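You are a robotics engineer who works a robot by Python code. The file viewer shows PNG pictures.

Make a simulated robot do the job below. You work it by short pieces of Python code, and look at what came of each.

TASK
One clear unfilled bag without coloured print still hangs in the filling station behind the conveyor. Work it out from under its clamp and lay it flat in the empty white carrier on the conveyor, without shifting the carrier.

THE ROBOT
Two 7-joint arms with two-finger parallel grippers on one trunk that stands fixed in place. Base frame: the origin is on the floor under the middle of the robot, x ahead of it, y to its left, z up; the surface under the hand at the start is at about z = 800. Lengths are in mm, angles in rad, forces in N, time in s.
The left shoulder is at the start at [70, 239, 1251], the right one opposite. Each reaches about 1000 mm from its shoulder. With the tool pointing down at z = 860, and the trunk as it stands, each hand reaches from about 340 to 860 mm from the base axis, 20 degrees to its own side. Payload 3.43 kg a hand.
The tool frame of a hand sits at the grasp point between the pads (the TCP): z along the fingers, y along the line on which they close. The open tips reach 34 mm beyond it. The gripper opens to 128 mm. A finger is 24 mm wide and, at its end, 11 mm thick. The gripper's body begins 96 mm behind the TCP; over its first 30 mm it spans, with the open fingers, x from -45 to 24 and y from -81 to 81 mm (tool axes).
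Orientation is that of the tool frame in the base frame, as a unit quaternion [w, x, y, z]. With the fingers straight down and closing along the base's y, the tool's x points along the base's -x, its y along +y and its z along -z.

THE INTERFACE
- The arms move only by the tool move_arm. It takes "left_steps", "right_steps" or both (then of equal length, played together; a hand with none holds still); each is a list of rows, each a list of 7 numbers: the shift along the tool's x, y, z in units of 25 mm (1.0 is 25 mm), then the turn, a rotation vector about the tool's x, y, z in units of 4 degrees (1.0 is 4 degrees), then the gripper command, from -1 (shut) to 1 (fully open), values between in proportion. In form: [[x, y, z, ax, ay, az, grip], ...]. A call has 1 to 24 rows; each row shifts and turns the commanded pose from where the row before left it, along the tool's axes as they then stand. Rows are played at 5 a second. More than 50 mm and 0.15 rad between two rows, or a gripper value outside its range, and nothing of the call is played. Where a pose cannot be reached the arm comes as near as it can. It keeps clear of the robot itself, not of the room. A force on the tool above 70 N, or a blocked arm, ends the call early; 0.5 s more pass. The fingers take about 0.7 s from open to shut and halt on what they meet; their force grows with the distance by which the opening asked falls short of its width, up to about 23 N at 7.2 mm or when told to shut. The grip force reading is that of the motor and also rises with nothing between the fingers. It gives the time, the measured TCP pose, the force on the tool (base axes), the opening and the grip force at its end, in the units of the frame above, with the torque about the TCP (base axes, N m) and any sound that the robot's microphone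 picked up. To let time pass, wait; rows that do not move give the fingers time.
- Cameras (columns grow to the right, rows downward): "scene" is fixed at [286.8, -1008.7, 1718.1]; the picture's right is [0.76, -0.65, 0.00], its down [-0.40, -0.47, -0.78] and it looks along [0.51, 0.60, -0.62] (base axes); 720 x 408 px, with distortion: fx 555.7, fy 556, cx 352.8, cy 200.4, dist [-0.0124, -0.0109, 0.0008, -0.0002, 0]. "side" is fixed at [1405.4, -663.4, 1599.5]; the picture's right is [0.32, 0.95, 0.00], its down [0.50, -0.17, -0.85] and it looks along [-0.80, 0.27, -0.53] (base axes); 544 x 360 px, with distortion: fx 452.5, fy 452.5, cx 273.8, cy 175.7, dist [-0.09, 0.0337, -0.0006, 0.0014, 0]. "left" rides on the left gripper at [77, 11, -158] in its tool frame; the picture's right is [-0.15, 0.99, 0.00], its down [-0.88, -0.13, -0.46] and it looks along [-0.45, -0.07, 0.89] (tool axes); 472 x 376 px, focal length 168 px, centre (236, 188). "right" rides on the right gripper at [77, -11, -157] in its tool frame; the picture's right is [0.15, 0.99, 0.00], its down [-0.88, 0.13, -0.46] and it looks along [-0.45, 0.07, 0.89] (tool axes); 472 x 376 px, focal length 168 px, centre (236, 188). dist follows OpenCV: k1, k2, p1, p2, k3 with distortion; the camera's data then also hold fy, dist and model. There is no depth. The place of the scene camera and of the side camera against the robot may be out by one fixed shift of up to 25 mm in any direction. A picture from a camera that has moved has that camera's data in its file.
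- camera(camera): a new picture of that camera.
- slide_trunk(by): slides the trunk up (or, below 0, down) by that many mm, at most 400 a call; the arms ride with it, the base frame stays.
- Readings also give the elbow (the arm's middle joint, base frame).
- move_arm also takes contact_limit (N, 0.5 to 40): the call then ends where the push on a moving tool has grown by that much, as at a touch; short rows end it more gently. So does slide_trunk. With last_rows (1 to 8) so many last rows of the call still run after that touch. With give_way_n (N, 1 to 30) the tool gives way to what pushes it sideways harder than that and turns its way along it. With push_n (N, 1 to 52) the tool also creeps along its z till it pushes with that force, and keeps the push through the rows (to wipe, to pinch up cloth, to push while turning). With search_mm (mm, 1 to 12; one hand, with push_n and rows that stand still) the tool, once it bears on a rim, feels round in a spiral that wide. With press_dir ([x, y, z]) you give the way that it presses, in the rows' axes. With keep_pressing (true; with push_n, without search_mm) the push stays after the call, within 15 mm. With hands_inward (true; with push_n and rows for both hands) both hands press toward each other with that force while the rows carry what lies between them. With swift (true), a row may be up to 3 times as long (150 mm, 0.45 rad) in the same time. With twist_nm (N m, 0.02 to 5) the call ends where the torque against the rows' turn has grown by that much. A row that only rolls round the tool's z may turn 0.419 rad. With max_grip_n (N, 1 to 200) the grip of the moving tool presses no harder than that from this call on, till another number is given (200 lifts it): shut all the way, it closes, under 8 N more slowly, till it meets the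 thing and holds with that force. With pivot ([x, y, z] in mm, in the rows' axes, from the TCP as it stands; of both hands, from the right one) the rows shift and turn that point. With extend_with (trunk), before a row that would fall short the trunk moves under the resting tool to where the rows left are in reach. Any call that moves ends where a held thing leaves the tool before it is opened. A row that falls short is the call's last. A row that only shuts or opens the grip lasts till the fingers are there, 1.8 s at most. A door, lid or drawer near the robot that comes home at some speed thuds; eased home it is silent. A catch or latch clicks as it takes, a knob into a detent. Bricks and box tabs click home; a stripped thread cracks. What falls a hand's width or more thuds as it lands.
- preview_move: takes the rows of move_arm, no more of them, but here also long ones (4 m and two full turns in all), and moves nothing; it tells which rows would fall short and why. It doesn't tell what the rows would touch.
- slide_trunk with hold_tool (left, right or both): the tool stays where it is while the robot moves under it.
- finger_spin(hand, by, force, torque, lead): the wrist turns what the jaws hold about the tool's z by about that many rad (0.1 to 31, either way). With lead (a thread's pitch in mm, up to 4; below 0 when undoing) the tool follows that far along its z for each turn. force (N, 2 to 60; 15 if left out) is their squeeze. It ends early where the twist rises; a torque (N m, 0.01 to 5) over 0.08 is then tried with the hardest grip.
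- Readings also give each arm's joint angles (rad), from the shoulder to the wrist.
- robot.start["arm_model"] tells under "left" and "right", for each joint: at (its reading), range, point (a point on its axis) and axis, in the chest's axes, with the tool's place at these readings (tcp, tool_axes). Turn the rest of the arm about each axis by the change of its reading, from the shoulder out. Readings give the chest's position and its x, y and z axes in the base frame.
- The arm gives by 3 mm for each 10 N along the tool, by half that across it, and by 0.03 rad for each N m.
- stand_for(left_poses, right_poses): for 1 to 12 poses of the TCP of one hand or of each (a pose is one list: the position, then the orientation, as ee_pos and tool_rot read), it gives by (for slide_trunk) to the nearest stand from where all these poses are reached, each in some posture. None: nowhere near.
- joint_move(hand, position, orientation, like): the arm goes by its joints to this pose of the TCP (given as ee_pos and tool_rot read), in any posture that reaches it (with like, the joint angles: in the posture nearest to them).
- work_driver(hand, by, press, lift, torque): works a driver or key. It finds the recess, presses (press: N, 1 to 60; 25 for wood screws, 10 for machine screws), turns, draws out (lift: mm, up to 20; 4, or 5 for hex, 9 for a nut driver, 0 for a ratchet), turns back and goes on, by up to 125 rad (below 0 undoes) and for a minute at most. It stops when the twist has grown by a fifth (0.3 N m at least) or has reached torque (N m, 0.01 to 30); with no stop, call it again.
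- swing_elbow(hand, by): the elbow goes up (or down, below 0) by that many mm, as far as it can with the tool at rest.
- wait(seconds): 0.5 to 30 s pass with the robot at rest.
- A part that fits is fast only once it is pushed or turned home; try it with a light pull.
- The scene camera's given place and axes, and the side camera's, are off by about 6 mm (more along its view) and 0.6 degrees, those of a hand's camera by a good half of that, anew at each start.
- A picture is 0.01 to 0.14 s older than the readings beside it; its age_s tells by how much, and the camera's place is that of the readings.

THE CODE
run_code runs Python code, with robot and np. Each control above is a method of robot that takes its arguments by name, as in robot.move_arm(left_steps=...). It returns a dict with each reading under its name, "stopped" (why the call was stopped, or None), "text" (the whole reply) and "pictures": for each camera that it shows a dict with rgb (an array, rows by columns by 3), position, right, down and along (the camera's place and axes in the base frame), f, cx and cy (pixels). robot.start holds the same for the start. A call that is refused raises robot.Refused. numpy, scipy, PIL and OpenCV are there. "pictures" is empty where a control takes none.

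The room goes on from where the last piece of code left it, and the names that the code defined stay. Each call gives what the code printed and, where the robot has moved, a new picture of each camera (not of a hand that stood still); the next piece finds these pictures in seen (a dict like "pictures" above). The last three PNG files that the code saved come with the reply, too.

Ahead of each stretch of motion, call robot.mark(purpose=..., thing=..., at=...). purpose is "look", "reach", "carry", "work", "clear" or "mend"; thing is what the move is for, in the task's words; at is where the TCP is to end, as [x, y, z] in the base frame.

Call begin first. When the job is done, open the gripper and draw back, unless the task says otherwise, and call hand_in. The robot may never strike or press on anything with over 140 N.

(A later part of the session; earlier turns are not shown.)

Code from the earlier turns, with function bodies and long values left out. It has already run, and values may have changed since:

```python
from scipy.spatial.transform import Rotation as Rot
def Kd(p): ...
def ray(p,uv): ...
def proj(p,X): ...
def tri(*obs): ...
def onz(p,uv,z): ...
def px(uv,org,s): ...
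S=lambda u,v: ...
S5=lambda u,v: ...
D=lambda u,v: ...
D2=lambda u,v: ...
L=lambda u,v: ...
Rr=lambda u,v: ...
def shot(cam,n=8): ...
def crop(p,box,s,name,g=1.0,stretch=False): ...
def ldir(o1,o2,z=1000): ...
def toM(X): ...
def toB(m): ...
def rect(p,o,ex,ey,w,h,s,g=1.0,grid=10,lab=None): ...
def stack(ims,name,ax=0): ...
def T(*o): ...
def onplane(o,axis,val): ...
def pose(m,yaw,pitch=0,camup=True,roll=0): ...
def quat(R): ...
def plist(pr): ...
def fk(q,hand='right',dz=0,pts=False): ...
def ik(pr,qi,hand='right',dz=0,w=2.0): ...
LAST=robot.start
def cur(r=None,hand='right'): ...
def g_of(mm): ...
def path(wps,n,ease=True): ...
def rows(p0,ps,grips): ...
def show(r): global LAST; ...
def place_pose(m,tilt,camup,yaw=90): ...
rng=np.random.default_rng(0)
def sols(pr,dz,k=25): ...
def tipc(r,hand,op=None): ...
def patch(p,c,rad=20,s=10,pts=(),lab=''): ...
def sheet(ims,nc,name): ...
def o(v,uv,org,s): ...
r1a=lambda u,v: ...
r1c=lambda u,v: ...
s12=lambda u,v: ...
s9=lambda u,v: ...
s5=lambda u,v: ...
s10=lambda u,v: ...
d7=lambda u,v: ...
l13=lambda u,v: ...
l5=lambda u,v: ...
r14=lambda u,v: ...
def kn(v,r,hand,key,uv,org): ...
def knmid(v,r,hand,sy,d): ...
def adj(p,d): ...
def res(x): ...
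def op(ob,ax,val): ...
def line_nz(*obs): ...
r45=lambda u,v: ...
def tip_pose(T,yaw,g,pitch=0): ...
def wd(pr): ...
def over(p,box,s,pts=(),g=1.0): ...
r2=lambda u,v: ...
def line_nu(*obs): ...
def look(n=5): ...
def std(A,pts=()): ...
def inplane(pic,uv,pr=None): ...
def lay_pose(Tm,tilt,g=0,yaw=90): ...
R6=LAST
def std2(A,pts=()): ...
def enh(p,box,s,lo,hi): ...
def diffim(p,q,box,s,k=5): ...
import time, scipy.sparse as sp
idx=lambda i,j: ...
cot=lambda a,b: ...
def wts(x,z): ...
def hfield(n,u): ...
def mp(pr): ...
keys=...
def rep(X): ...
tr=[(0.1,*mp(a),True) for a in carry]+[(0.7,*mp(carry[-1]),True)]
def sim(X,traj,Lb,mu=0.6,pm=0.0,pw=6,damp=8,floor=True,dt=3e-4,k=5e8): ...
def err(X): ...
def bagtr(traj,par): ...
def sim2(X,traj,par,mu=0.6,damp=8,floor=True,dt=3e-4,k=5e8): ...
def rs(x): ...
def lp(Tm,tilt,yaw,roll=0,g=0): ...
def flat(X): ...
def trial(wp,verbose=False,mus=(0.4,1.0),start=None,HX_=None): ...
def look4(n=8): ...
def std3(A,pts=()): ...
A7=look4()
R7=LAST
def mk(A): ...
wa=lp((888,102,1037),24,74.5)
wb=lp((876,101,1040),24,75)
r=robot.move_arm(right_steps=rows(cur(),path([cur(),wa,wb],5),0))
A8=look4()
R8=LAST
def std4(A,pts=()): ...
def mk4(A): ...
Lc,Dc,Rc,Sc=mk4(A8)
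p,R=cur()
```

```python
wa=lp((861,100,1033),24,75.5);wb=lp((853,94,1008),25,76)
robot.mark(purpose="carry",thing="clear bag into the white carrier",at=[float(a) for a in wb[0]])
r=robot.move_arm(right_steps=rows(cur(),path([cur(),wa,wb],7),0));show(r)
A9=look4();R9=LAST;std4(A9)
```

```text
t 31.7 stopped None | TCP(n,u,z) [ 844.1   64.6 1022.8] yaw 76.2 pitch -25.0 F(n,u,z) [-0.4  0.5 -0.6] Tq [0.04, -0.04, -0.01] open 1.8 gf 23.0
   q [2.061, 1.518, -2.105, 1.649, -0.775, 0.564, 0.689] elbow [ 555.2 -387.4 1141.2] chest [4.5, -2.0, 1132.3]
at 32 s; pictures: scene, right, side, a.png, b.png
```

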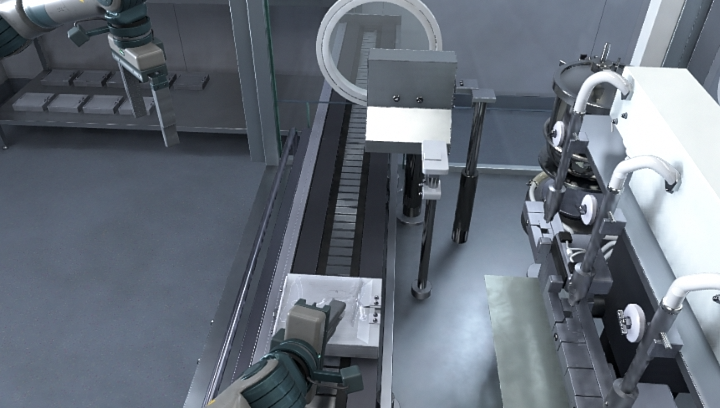

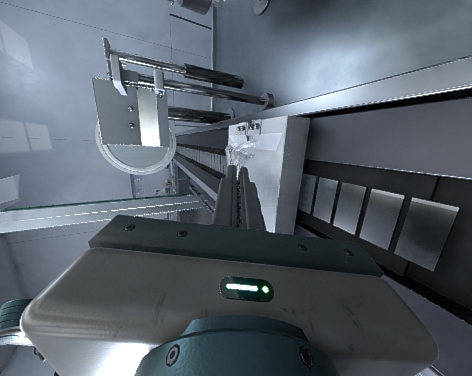

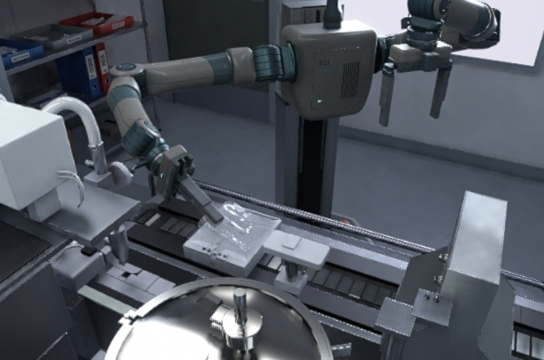

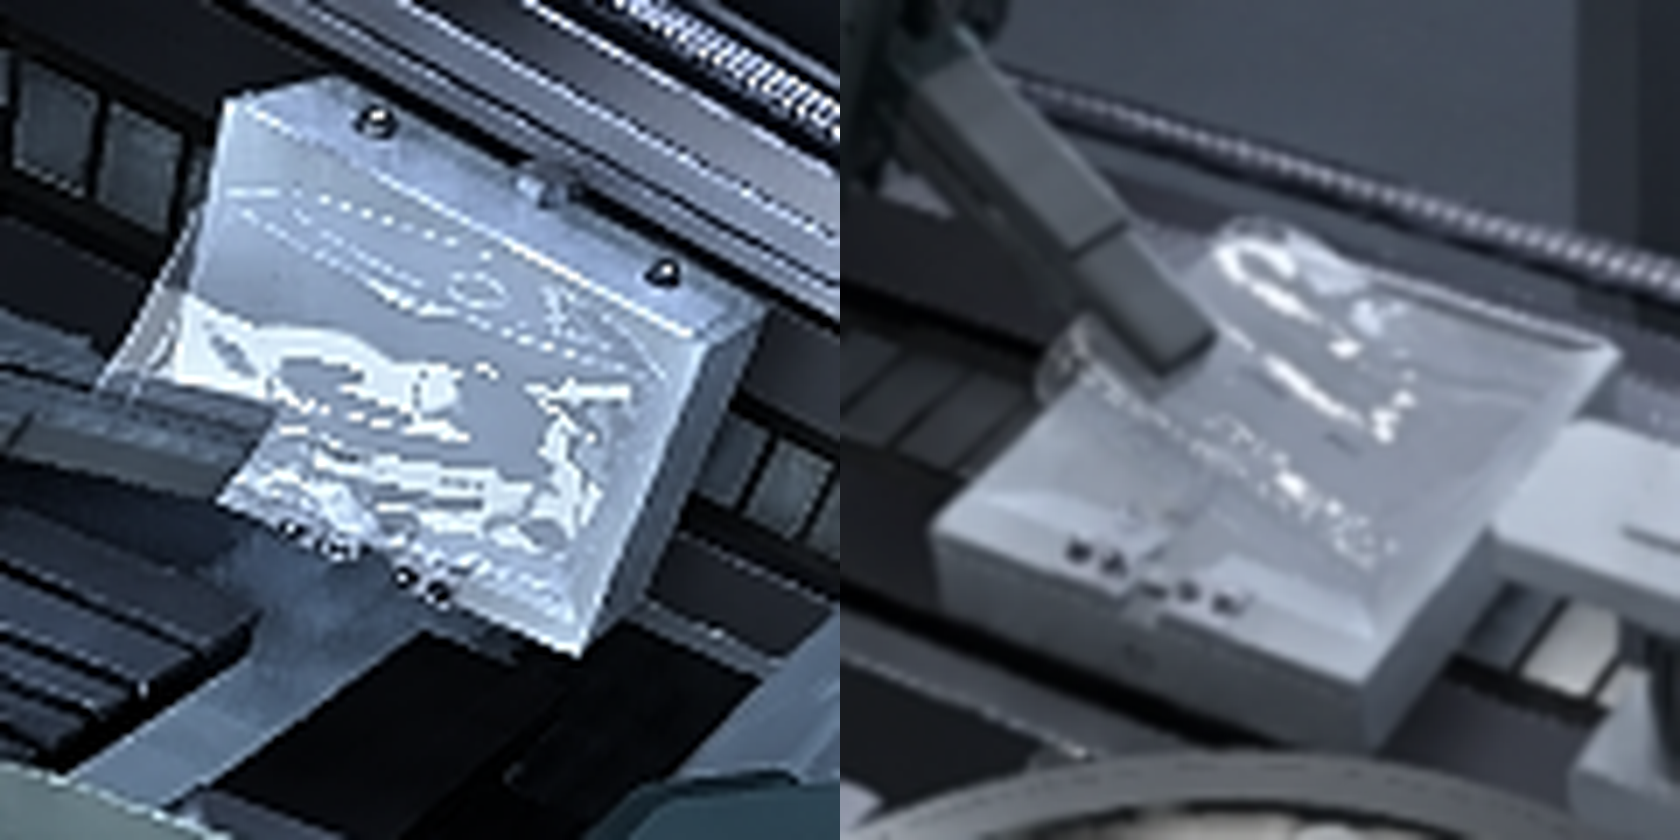

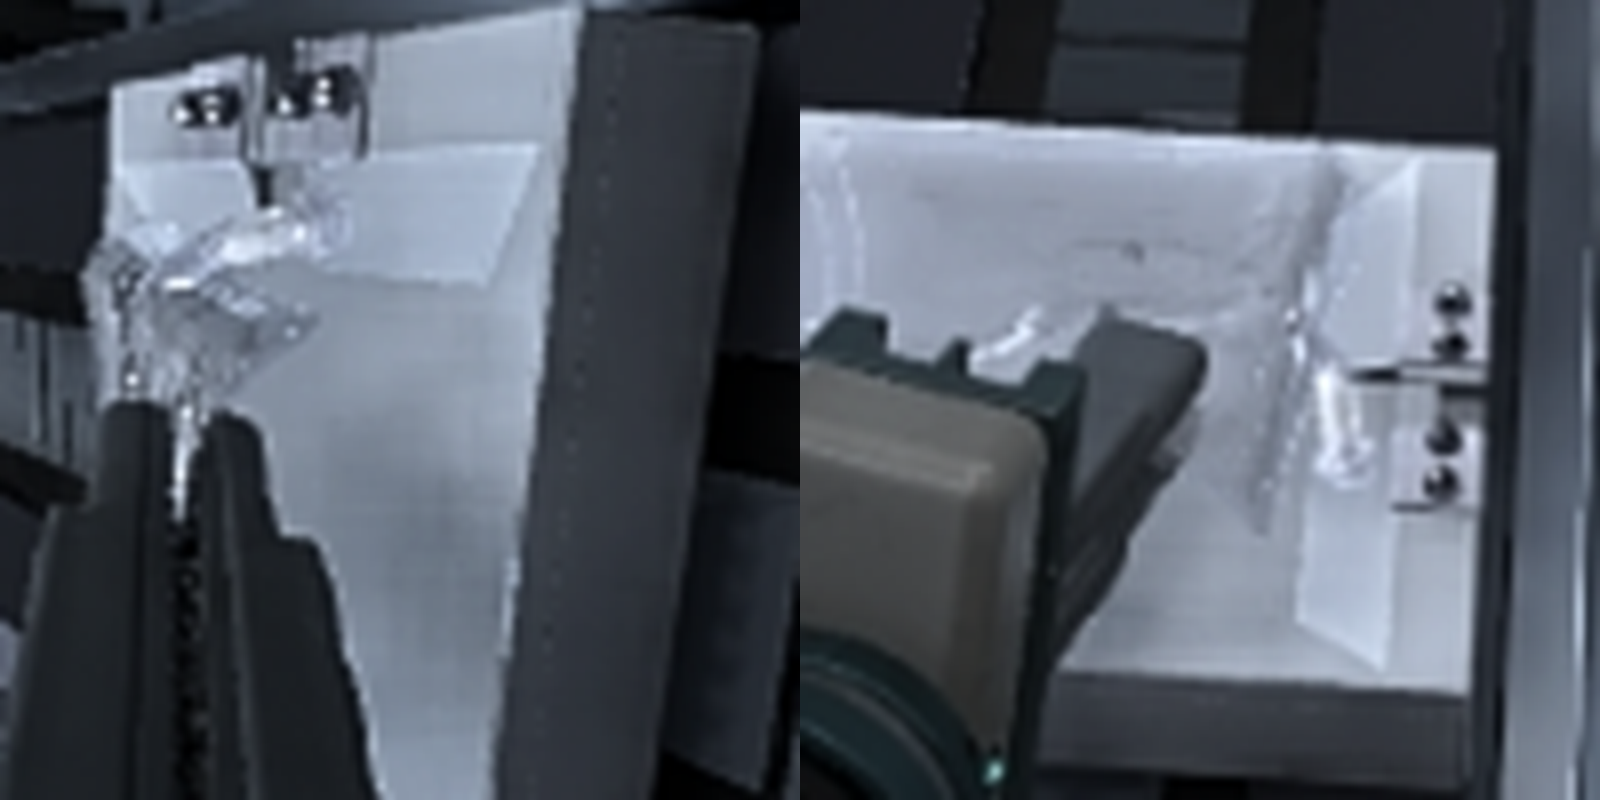

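```python
Lc,Dc,Rc,Sc=mk4(A9)
print('flange',T(Dc(1160,510),Rc(315,215),Sc(1343,465)),T(Lc(325,490),Sc(1343,465)))
print('port base',T(Dc(1215,455),Rc(175,285),Sc(1298,345)))
print('hole',T(Lc(478,287),Dc(1378,310)))
print('near top',T(Dc(1038,385),Rc(320,320),Sc(1260,535)))
print('far top',T(Dc(1385,575),Sc(1340,175)))
print('far bottom',T(Lc(665,375),Dc(1560,385)))
print('near bottom',T(Lc(200,205),Dc(1220,222)))
p,R=cur();print('tips',toM(p+R@[0,0,34]))
stack([rect(A9[c],(940,215,978),(0,-1,0),(-1,0,0),190,210,2.8,1.4,20) for c in ['scene','side','left']],'a.png',1)
stack([crop(A9['scene'],(335,272,390,345),14,'/tmp/t.jpg',2.2),crop(A9['right'],(220,112,275,185),14,'/tmp/t.jpg',1.8)],'b.png',1)
```

```text
flange (array([890.4, 103.2, 980.2]), array([3.8, 1.1, 4. ])) (array([892.4,  98. , 980.8]), array([0.5, 0.5]))
port base (array([879.3, 117.6, 998.8]), array([2.9, 0.7, 3.6]))
hole (array([774.5, 119.6, 981.6]), array([4., 4.]))
near top (array([ 878.2,   58.8, 1006.5]), array([1. , 1.4, 0.4]))
far top (array([886. , 179. , 982.9]), array([1.6, 1.6]))
far bottom (array([775.1, 181.4, 976.6]), array([0.1, 0.1]))
near bottom (array([775.3,  59.5, 999.6]), array([1.3, 1.3]))
tips [ 851.4   94.5 1008.4]
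at 32 s; pictures: a.png, b.png
```

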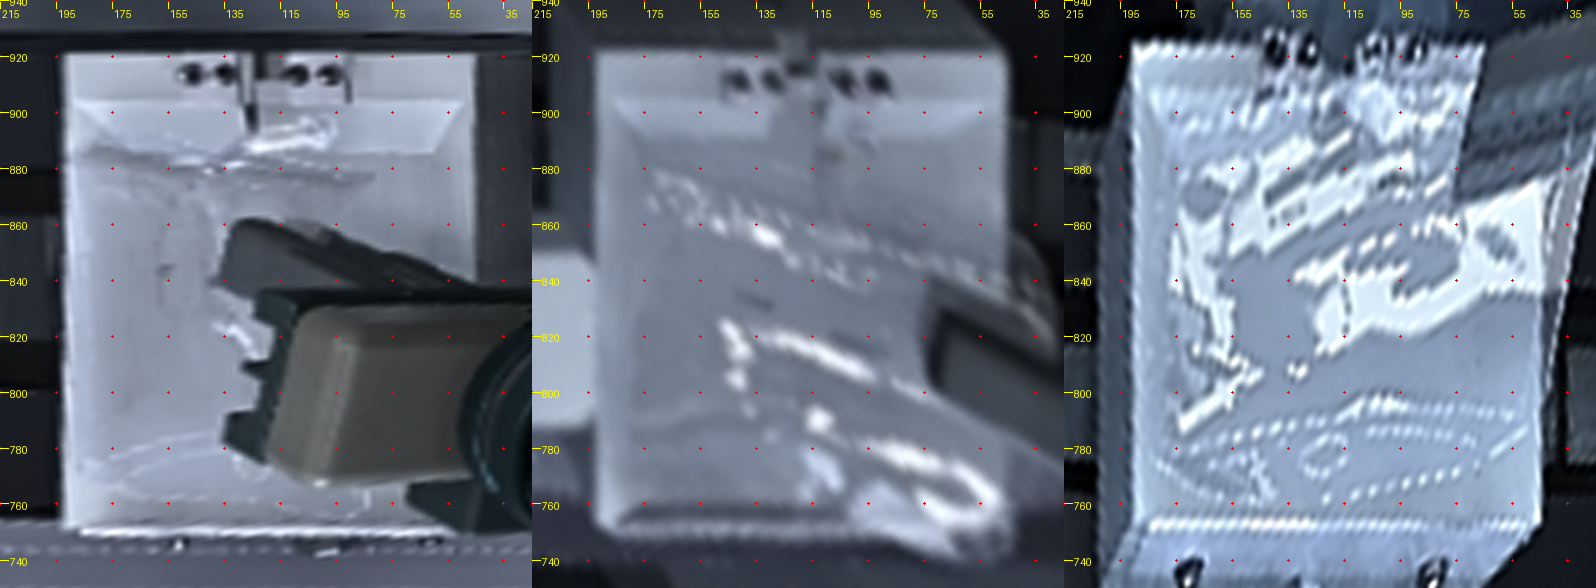

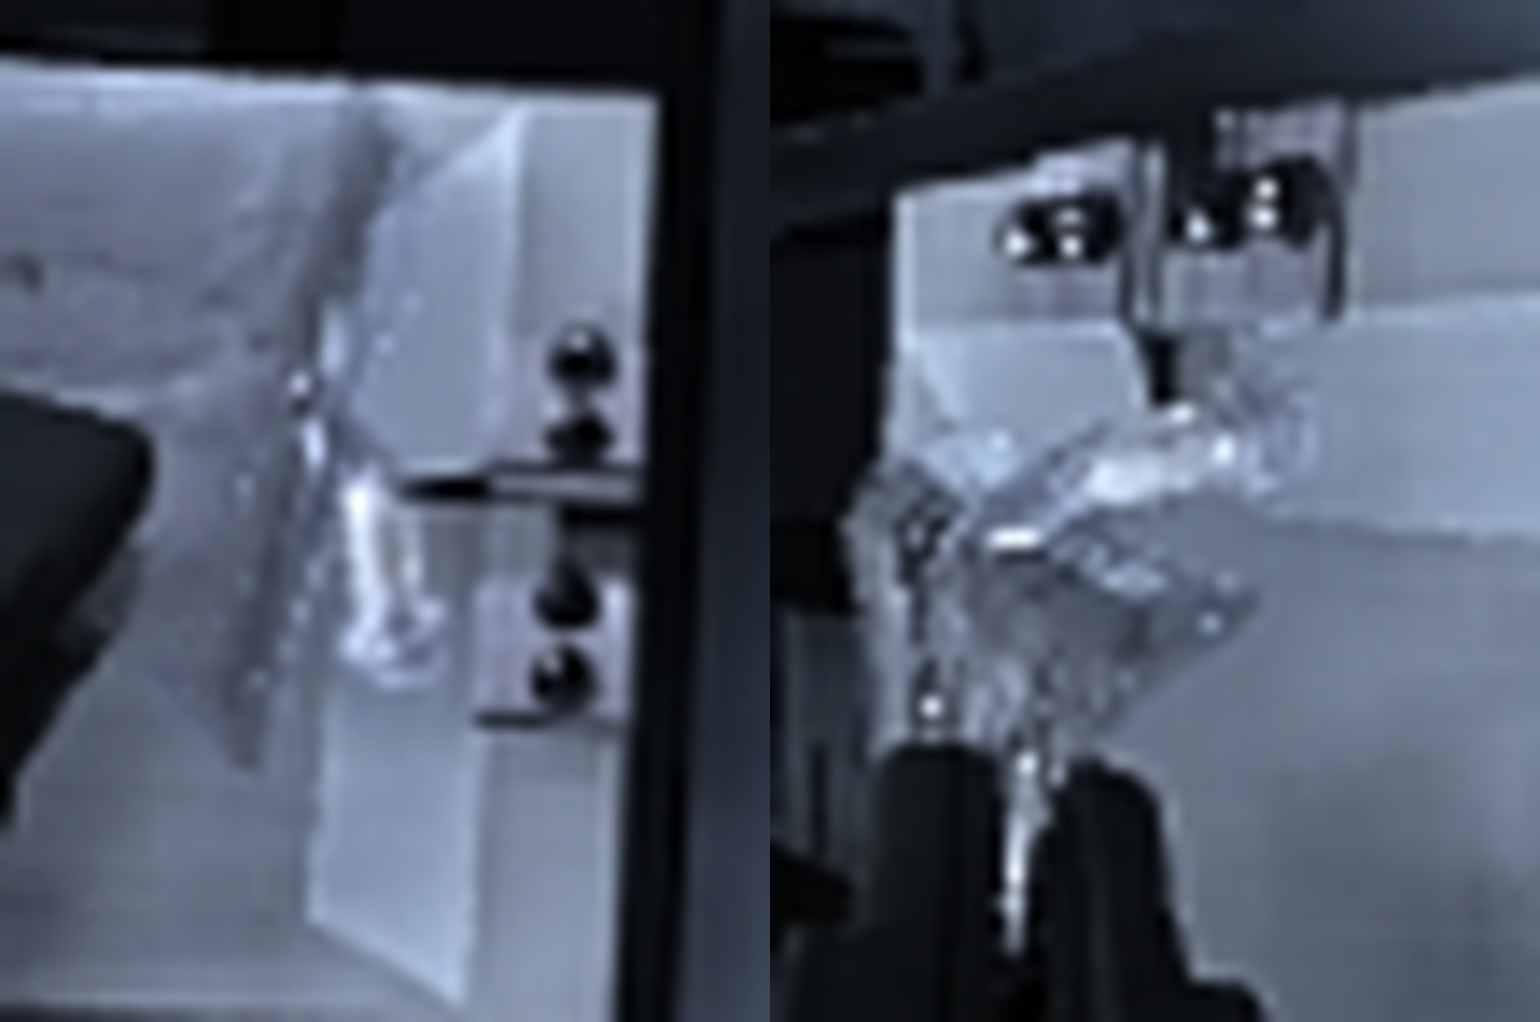

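```python
def build():
    gx=np.linspace(-101,35,9);gz=np.linspace(8,136,10);I=lambda i,j:i*10+j
    Rr_=[[x,0,z] for x in gx for z in gz]+[[x,0,gz[j]] for x in (48,61) for j in(4,5)];Rr_=np.array(Rr_)
    quads=[(I(i,j),I(i+1,j),I(i+1,j+1),I(i,j+1),(i+j)%2) for i in range(8) for j in range(9)]+[(I(8,4),90,91,I(8,5),0),(90,92,93,91,1)]
    ed={}
    for a,b,c,d,f in quads:
        for t in ([(a,b,c),(a,c,d)] if f else [(a,b,d),(b,c,d)]):
            for k in range(3): ed.setdefault(tuple(sorted((t[k],t[(k+1)%3]))),[]).append(t[(k+2)%3])
    E=np.array(list(ed));n=len(Rr_);Dm=np.zeros((len(E),n));Dm[np.arange(len(E)),E[:,0]]=1;Dm[np.arange(len(E)),E[:,1]]=-1
    Q=np.zeros((n,n));Qt=np.zeros((n,n))
    for (a,b),op_ in ed.items():
        if len(op_)<2:continue
        c,d=op_;x0,x1,x2,x3=Rr_[[a,b,c,d]];e0=x1-x0
        c01,c02,c03,c04=cot(e0,x2-x0),cot(e0,x3-x0),cot(-e0,x2-x1),cot(-e0,x3-x1)
        K=np.array([c03+c04,c01+c02,-c01-c03,-c02-c04]);(Qt if max(a,b,c,d)>=90 else Q)[np.ix_([a,b,c,d],[a,b,c,d])]+=np.outer(K,K)/(17*14.2)
    def w(x,z):
        i=int(np.clip(np.searchsorted(gx,x)-1,0,7));j=int(np.clip(np.searchsorted(gz,z)-1,0,8));a=(x-gx[i])/17;b=(z-gz[j])/(128/9)
        v=np.zeros(n);v[I(i,j)]=(1-a)*(1-b);v[I(i+1,j)]=a*(1-b);v[I(i,j+1)]=(1-a)*b;v[I(i+1,j+1)]=a*b;return v
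    return Rr_,Dm,np.linalg.norm(Dm@Rr_,axis=1),Q,Qt,w
RE3,D3,L3,Q3,Qt3,w3=build();D3T=D3.T.copy()
def hf3(n,u):
    s_=np.max([(765-n)/10,(n-886)/17,(65-u)/14,(u-174)/14],0);return 974+5*np.clip(s_,0,1)
def sim3(X,traj,par,dt=3e-4,k=4e8,damp=8):
    ang,ox,oz,Lb,pm,ts,mu=par;n=len(RE3)
    Ry=Rot.from_rotvec([0,-np.radians(ang),0]).as_matrix();c=np.array([0,0,22.]);off=np.array([ox,0,oz])
    PP=np.array([[x,0,z] for x in(-6,6) for z in (12,32)]);PB=(PP-c-off)@Ry+c;Wp=np.array([w3(a[0],a[2]) for a in PB])
    if X is None: X=traj[0][1]+((RE3-c)@Ry.T+c+off)@traj[0][2].T
    m=np.full(n,17408/90);m[90:]+=pm*17408/4;B=9810*Lb**3*(Q3+ts*Qt3);Vv=np.zeros_like(X);X=X.copy();out=[];rad=np.zeros(n);rad[92:]=4
    pa=traj[0][1]+PP@traj[0][2].T
    for dur,p,R,pin in traj:
        pb=p+PP@R.T;ns=int(dur/dt)
        for s_ in range(ns):
            d=D3@X;l=np.sqrt((d*d).sum(1));Fo=-D3T@(d*(k*(l-L3)/l)[:,None])-B@X
            if pin: Fo-=Wp.T@(5e8*(Wp@X-(pa+(pb-pa)*(s_+1)/ns)))
            Vv+=dt*Fo/m[:,None];Vv[:,2]-=dt*9810;Vv*=1-damp*dt
            if s_%10==0:
                h=hf3(X[:,0],X[:,1]);gr=np.c_[hf3(X[:,0]+1,X[:,1])-h,hf3(X[:,0],X[:,1]+1)-h];h=h+rad-100*(X[:,0]>960)
            dv=np.maximum(np.minimum((h-X[:,2])/dt,20)-Vv[:,2],0);Vv[:,2]+=dv;Vv[:,:2]-=gr*dv[:,None]
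            vt=np.sqrt(Vv[:,0]**2+Vv[:,1]**2)+1e-9;Vv[:,:2]*=np.maximum(1-mu*dv/vt,0)[:,None]
            X+=dt*Vv
        pa=pb;out.append(X.copy())
    return out
def seg(wps,n,d=0.1): return [(d,*mp(a),True) for a in path(wps,n,False)]+[(0.2,*mp(wps[-1]),True)]
s1=seg([cur(R6),lp((842,160,1080),24,78),cur(R7)],12);s2=seg([cur(R7),lp((888,102,1037),24,74.5),cur(R8)],4);s3=seg([cur(R8),lp((861,100,1033),24,75.5),cur(R9)],6)
full=tr+s1+s2+s3;ix=np.cumsum([len(tr),len(s1),len(s2),len(s3)])-1
OB=[{'hole':(812,61,1039),'farbot':(798,97,991),'tip':(883,102,1024),'portbase':(869,114,1064)},
    {'hole':(817,129,993),'farbot':(812,186,980),'tip':(887,125,984),'portbase':(915,124,1010)},
    {'hole':(810,118,991),'farbot':(799,175,977),'tip':(894,110,982),'portbase':(900,120,1021)},
    {'hole':(775,120,982),'farbot':(771,180,977),'tip':(892,100,980),'portbase':(879,118,999)}]
gp=lambda X,k:X[92:].mean(0) if k=='tip' else w3(*keys[k])@X
t0=time.time();RES=[]
for i in range(34):
    par=(rng.uniform(12,22),rng.uniform(0,7),rng.uniform(-8,0),rng.uniform(32,55),rng.uniform(0.4,2.0),rng.choice([1,3,6]),rng.uniform(0.3,1.0))
    o_=sim3(None,full,par);e=np.sqrt(np.mean([np.sum((gp(o_[j],k)-v)**2) for j,ob in zip(ix,OB) for k,v in ob.items()]))
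    if np.isfinite(e):RES.append((e,par,[o_[j] for j in ix]))
RES.sort(key=lambda a:a[0])
for e,par,Xs in RES[:8]: print('%.1f'%e,np.round(par,2).tolist(),[gp(X,'tip').round().tolist() for X in Xs],gp(Xs[-1],'hole').round())
print(time.time()-t0)
```

```text
14.1 [14.23, 5.3, -7.06, 37.69, 1.69, 3.0, 0.62] [[879.0, 96.0, 1028.0], [888.0, 125.0, 979.0], [890.0, 117.0, 980.0], [893.0, 117.0, 981.0]] [770. 113. 978.]
14.1 [13.3, 2.56, -4.95, 37.6, 0.87, 6.0, 0.59] [[887.0, 99.0, 1032.0], [895.0, 128.0, 981.0], [898.0, 116.0, 983.0], [900.0, 117.0, 985.0]] [766. 115. 979.]
14.2 [13.44, 5.24, -2.65, 41.88, 0.62, 1.0, 0.82] [[890.0, 104.0, 1032.0], [902.0, 126.0, 983.0], [906.0, 119.0, 984.0], [906.0, 119.0, 986.0]] [768. 120. 981.]
14.2 [13.19, 2.99, -3.01, 40.68, 1.53, 3.0, 0.46] [[883.0, 98.0, 1028.0], [891.0, 127.0, 980.0], [893.0, 120.0, 981.0], [895.0, 120.0, 983.0]] [767. 120. 980.]
16.2 [14.2, 4.03, -1.64, 39.63, 0.79, 1.0, 0.81] [[886.0, 104.0, 1030.0], [900.0, 126.0, 982.0], [900.0, 121.0, 983.0], [901.0, 122.0, 985.0]] [768. 119. 980.]
16.7 [15.83, 3.96, -0.11, 41.84, 1.75, 3.0, 0.36] [[881.0, 99.0, 1024.0], [890.0, 129.0, 979.0], [890.0, 124.0, 980.0], [892.0, 124.0, 982.0]] [766. 119. 981.]
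17.2 [13.98, 4.45, -1.69, 45.95, 0.71, 3.0, 0.65] [[895.0, 105.0, 1033.0], [901.0, 133.0, 982.0], [914.0, 117.0, 985.0], [913.0, 115.0, 983.0]] [767. 124. 986.]
17.9 [13.52, 1.4, -4.54, 43.78, 0.71, 6.0, 0.85] [[894.0, 107.0, 1037.0], [906.0, 135.0, 983.0], [914.0, 105.0, 987.0], [909.0, 107.0, 983.0]] [764. 123. 986.]
55.367379903793335
at 32 s; pictures: none, as the robot has not moved
```

```python
def flat3(X):
    a=w3(35,72)@X;b=w3(-101,72)@X
    return 'n %.0f..%.0f u %.0f..%.0f zmax %.0f tip%s'%(b[0],a[0],X[:90,1].min(),X[:90,1].max(),X[:90,2].max(),gp(X,'tip').round().tolist())
for wp in ([((851,87,988),28,76)],
           [((843,91,997),26,76),((843,87,988),28,76)],
           [((834,91,998),26,76),((835,88,989),28,76),((850,87,988),28,76)],
           [((875,110,1065),24,76),((910,108,1068),24,76),((895,102,1040),24,76),((868,95,1012),25,76),((851,87,988),28,76)]):
    print(wp);sg=seg([cur()]+[lp(*a) for a in wp],10);sg+=[(0.4,*sg[-1][1:3],False)]
    for e,par,Xs in RES[:5]:
        o_=sim3(Xs[-1],[(0.01,*mp(cur()),True)]+sg,par);print('   ',flat3(Xs[-1]),'|',flat3(o_[-2]),'|',flat3(o_[-1]))
```

```text
[((851, 87, 988), 28, 76)]
    n 756..888 u 50..183 zmax 1023 tip[893.0, 117.0, 981.0] | n 751..886 u 50..180 zmax 1003 tip[886.0, 117.0, 978.0] | n 751..886 u 49..180 zmax 980 tip[886.0, 117.0, 978.0]
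    n 752..884 u 52..187 zmax 1022 tip[900.0, 117.0, 985.0] | n 749..884 u 52..181 zmax 1003 tip[909.0, 118.0, 983.0] | n 749..885 u 51..182 zmax 980 tip[909.0, 118.0, 983.0]
    n 754..888 u 57..189 zmax 1022 tip[906.0, 119.0, 986.0] | n 752..888 u 55..184 zmax 1003 tip[913.0, 121.0, 983.0] | n 752..888 u 53..184 zmax 980 tip[913.0, 121.0, 983.0]
    n 753..886 u 57..189 zmax 1022 tip[895.0, 120.0, 983.0] | n 750..881 u 56..185 zmax 1003 tip[895.0, 119.0, 981.0] | n 733..868 u 54..182 zmax 980 tip[893.0, 118.0, 980.0]
    n 754..887 u 56..190 zmax 1021 tip[901.0, 122.0, 985.0] | n 751..886 u 55..185 zmax 1002 tip[911.0, 122.0, 983.0] | n 751..887 u 54..185 zmax 980 tip[911.0, 122.0, 983.0]
[((843, 91, 997), 26, 76), ((843, 87, 988), 28, 76)]
    n 756..888 u 50..183 zmax 1023 tip[893.0, 117.0, 981.0] | n 741..875 u 45..183 zmax 1004 tip[890.0, 116.0, 979.0] | n 729..864 u 46..181 zmax 980 tip[889.0, 118.0, 979.0]
    n 752..884 u 52..187 zmax 1022 tip[900.0, 117.0, 985.0] | n 741..877 u 53..182 zmax 1003 tip[901.0, 119.0, 983.0] | n 741..877 u 53..182 zmax 980 tip[901.0, 119.0, 982.0]
    n 754..888 u 57..189 zmax 1022 tip[906.0, 119.0, 986.0] | n 745..881 u 58..185 zmax 1002 tip[906.0, 119.0, 983.0] | n 746..882 u 55..184 zmax 980 tip[906.0, 119.0, 983.0]
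    n 753..886 u 57..189 zmax 1022 tip[895.0, 120.0, 983.0] | n 740..876 u 53..184 zmax 1003 tip[900.0, 122.0, 982.0] | n 740..876 u 52..184 zmax 980 tip[900.0, 122.0, 982.0]
    n 754..887 u 56..190 zmax 1021 tip[901.0, 122.0, 985.0] | n 742..878 u 56..185 zmax 1002 tip[902.0, 121.0, 983.0] | n 742..878 u 55..185 zmax 980 tip[902.0, 121.0, 983.0]
[((834, 91, 998), 26, 76), ((835, 88, 989), 28, 76), ((850, 87, 988), 28, 76)]
    n 756..888 u 50..183 zmax 1023 tip[893.0, 117.0, 981.0] | n 747..881 u 40..181 zmax 1005 tip[905.0, 121.0, 983.0] | n 746..881 u 40..181 zmax 980 tip[905.0, 121.0, 983.0]
    n 752..884 u 52..187 zmax 1022 tip[900.0, 117.0, 985.0] | n 746..881 u 47..182 zmax 1004 tip[905.0, 121.0, 983.0] | n 746..881 u 46..182 zmax 980 tip[905.0, 121.0, 983.0]
    n 754..888 u 57..189 zmax 1022 tip[906.0, 119.0, 986.0] | n 749..884 u 48..185 zmax 1003 tip[908.0, 123.0, 983.0] | n 748..884 u 47..185 zmax 981 tip[908.0, 123.0, 983.0]
    n 753..886 u 57..189 zmax 1022 tip[895.0, 120.0, 983.0] | n 746..881 u 48..185 zmax 1003 tip[905.0, 124.0, 983.0] | n 746..881 u 47..185 zmax 981 tip[905.0, 124.0, 983.0]
    n 754..887 u 56..190 zmax 1021 tip[901.0, 122.0, 985.0] | n 747..882 u 47..187 zmax 1003 tip[905.0, 126.0, 983.0] | n 746..881 u 46..186 zmax 980 tip[905.0, 126.0, 983.0]
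[((875, 110, 1065), 24, 76), ((910, 108, 1068), 24, 76), ((895, 102, 1040), 24, 76), ((868, 95, 1012), 25, 76), ((851, 87, 988), 28, 76)]
    n 756..888 u 50..183 zmax 1023 tip[893.0, 117.0, 981.0] | n 752..888 u 52..181 zmax 1003 tip[913.0, 110.0, 983.0] | n 753..888 u 49..182 zmax 980 tip[913.0, 110.0, 983.0]
    n 752..884 u 52..187 zmax 1022 tip[900.0, 117.0, 985.0] | n 750..886 u 55..183 zmax 1003 tip[910.0, 115.0, 983.0] | n 750..886 u 52..183 zmax 980 tip[910.0, 115.0, 983.0]
    n 754..888 u 57..189 zmax 1022 tip[906.0, 119.0, 986.0] | n 754..890 u 57..186 zmax 1002 tip[915.0, 116.0, 983.0] | n 754..890 u 53..186 zmax 980 tip[915.0, 116.0, 983.0]
    n 753..886 u 57..189 zmax 1022 tip[895.0, 120.0, 983.0] | n 751..887 u 57..186 zmax 1002 tip[911.0, 115.0, 983.0] | n 751..887 u 53..186 zmax 980 tip[911.0, 115.0, 983.0]
    n 754..887 u 56..190 zmax 1021 tip[901.0, 122.0, 985.0] | n 753..889 u 58..187 zmax 1002 tip[914.0, 117.0, 983.0] | n 753..889 u 54..187 zmax 980 tip[914.0, 117.0, 983.0]
at 32 s; pictures: none, as the robot has not moved
```

```python
wa=lp((848,92,997),26.5,76);wb=lp((850,89,988.5),28,76)
robot.mark(purpose="carry",thing="clear bag into the white carrier",at=[float(a) for a in wb[0]])
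r=robot.move_arm(right_steps=rows(cur(),path([cur(),wa,wb],5,False),0),contact_limit=3);show(r)
A10=look4();R10=LAST;std4(A10)
stack([rect(A10[c],(940,215,978),(0,-1,0),(-1,0,0),190,210,2.8,1.4,20) for c in ['scene','side','left']],'c.png',1)
p,R=cur();print('tips',toM(p+R@[0,0,34]))
```

```text
t 33.2 stopped None | TCP(n,u,z) [ 844.    58.7 1003.9] yaw 76.3 pitch -27.9 F(n,u,z) [ 0.2  0.1 -0.8] Tq [0.01, -0.03, 0.0] open 1.8 gf 22.9
   q [2.046, 1.518, -2.11, 1.648, -0.826, 0.583, 0.719] elbow [ 554.2 -389.6 1139.6] chest [4.5, -1.9, 1132.3]
tips [851.1  87.9 988. ]
at 36 s; pictures: scene, right, side, a.png, b.png, c.png
```

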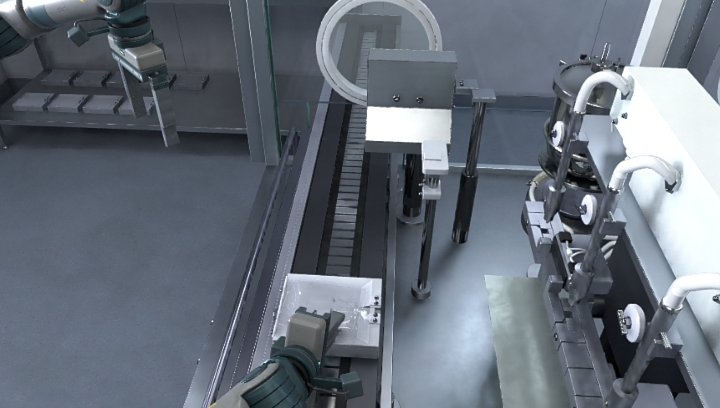

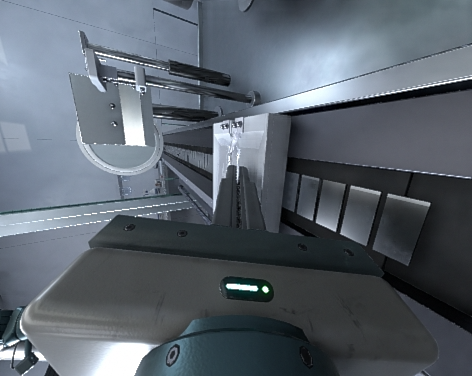

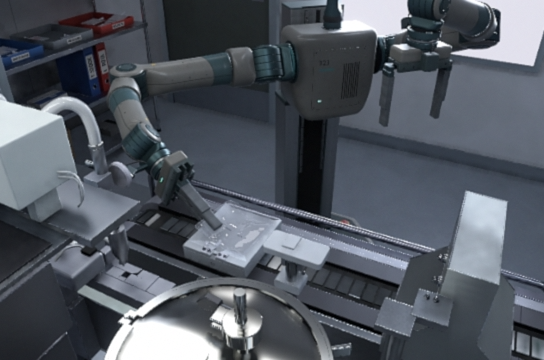

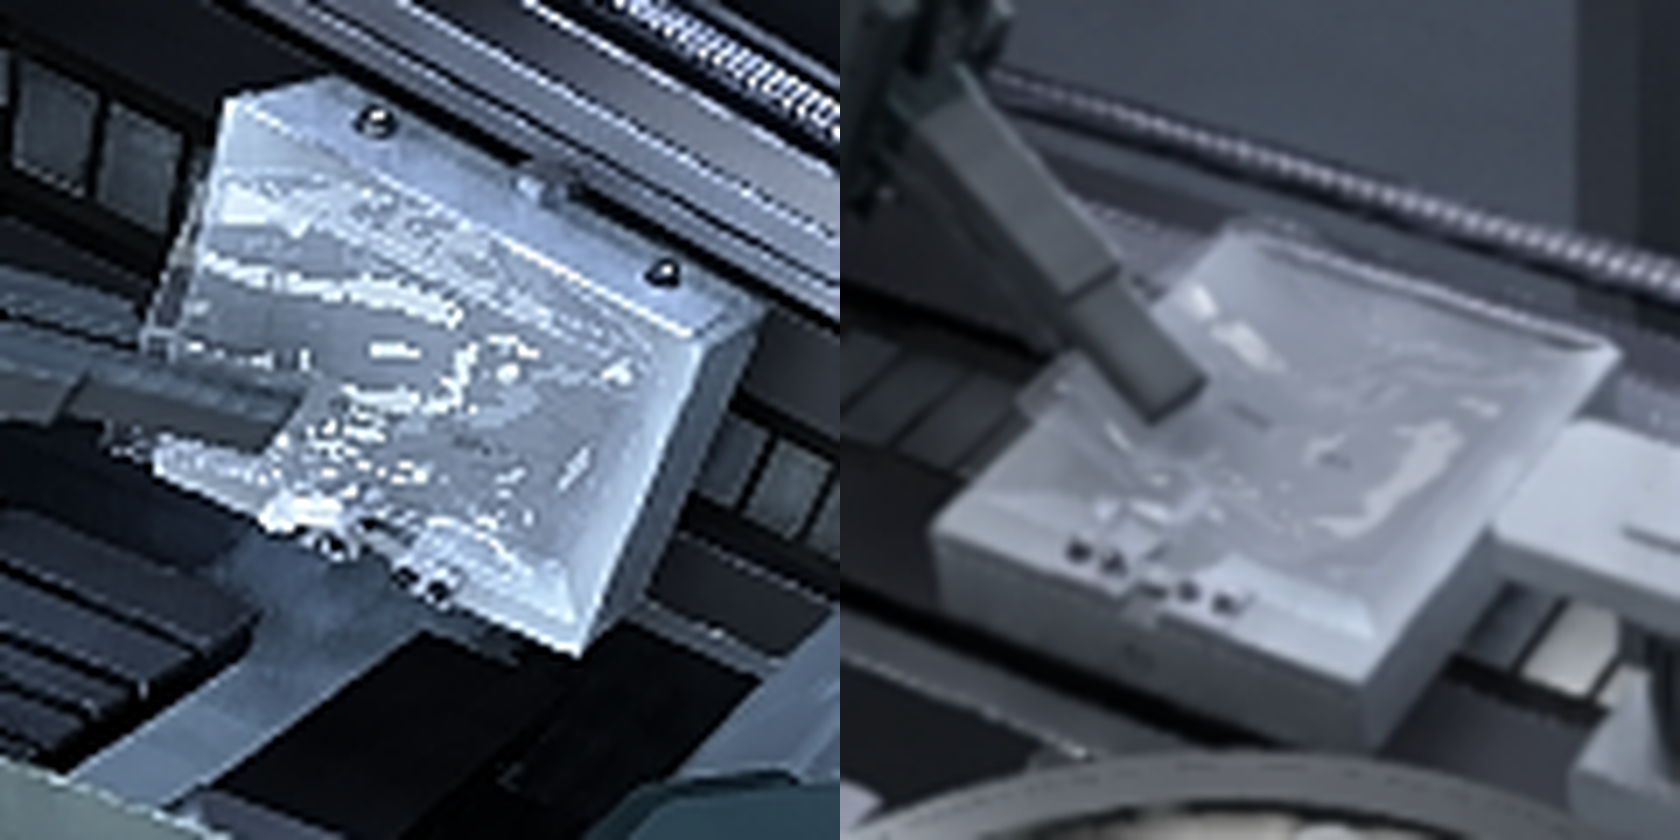

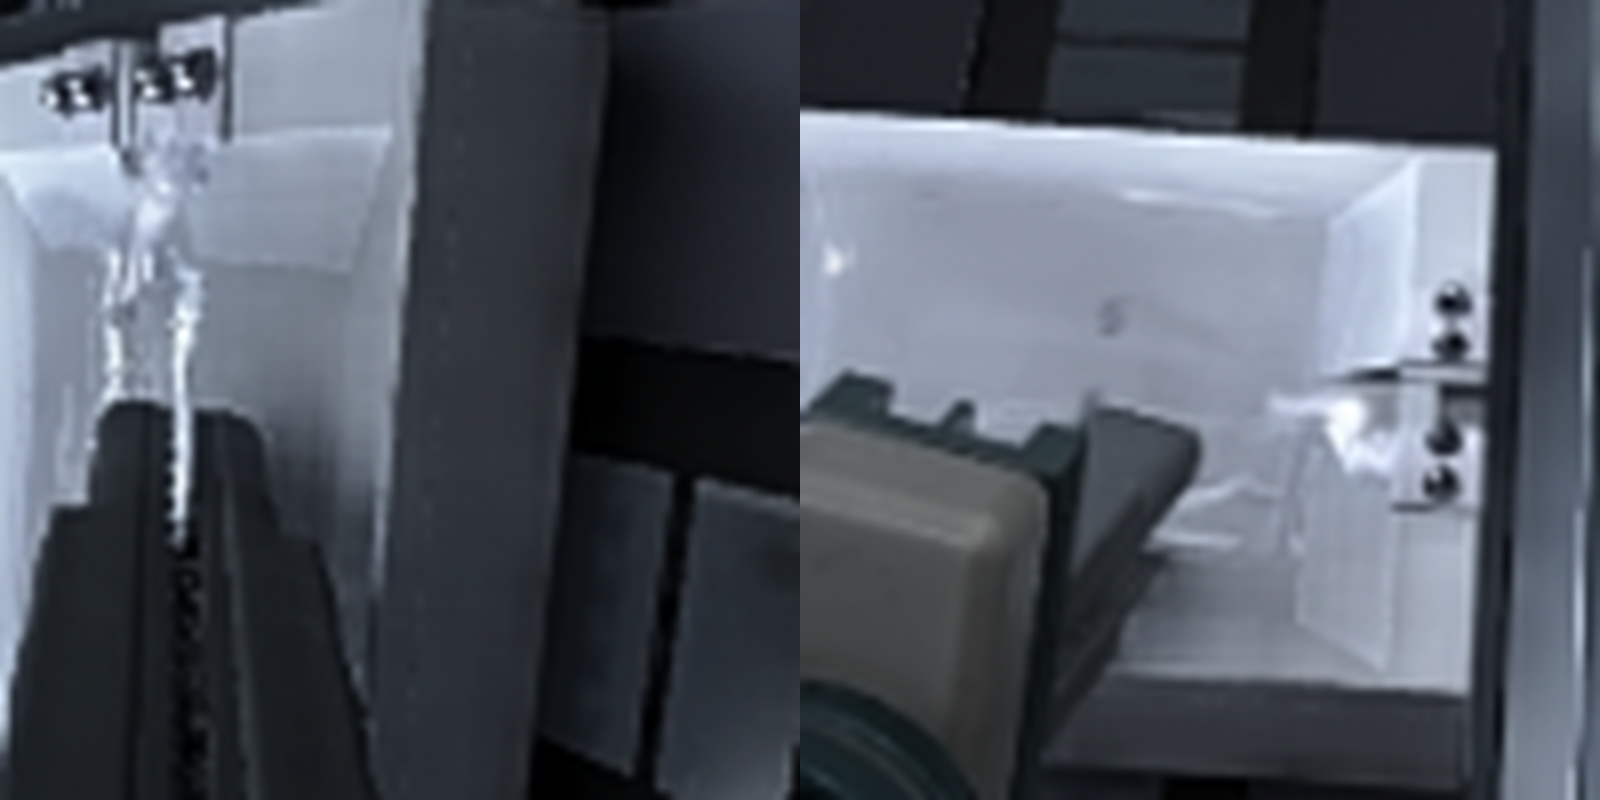

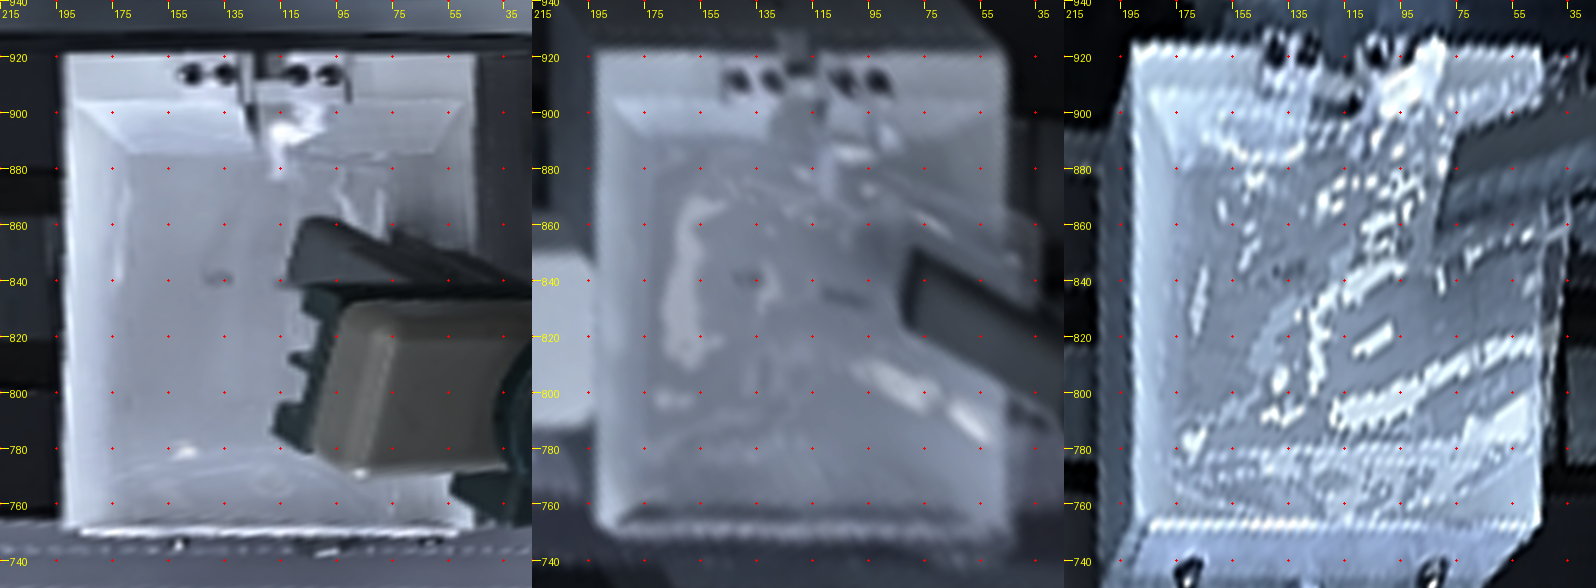

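```python
seq=[((851.5,91,988.5),29,0),((851.5,92,989),30,8),((851.5,91,989),32,16),((850,85,988.5),35,20),((848,77,988.5),38,20),((846,69,989),41,20),((844,61,990),44,20)]
ps=[lp(T_,t,76,0,g) for T_,t,g in seq]
print([toM(p+R@[0,g/2+11,34]).round().tolist() for (p,R),(_,_,g) in zip(ps,seq)])
robot.mark(purpose="clear",thing="clear bag in the white carrier",at=[float(a) for a in ps[-1][0]])
r=robot.move_arm(right_steps=rows(cur(),ps,[a[2] for a in seq]));show(r)
A11=look4();R11=LAST;std4(A11)
stack([rect(A11[c],(940,215,978),(0,-1,0),(-1,0,0),190,210,2.8,1.4,20) for c in ['scene','side','left']],'c.png',1)
```

```text
[[850.0, 86.0, 979.0], [850.0, 87.0, 979.0], [850.0, 85.0, 980.0], [848.0, 79.0, 979.0], [846.0, 70.0, 980.0], [844.0, 62.0, 981.0], [842.0, 54.0, 982.0]]
t 37.7 stopped None | TCP(n,u,z) [ 839.4   43.1 1021.4] yaw 75.6 pitch -44.2 F(n,u,z) [ 1.1 -0.2  0.4] Tq [-0.01, 0.0, 0.0] open 19.2 gf 0.0
   q [2.173, 1.459, -2.089, 1.627, -1.157, 0.915, 1.073] elbow [ 567.1 -370.7 1160.3] chest [4.5, -1.9, 1132.3]
at 38 s; pictures: scene, right, side, a.png, b.png, c.png
```

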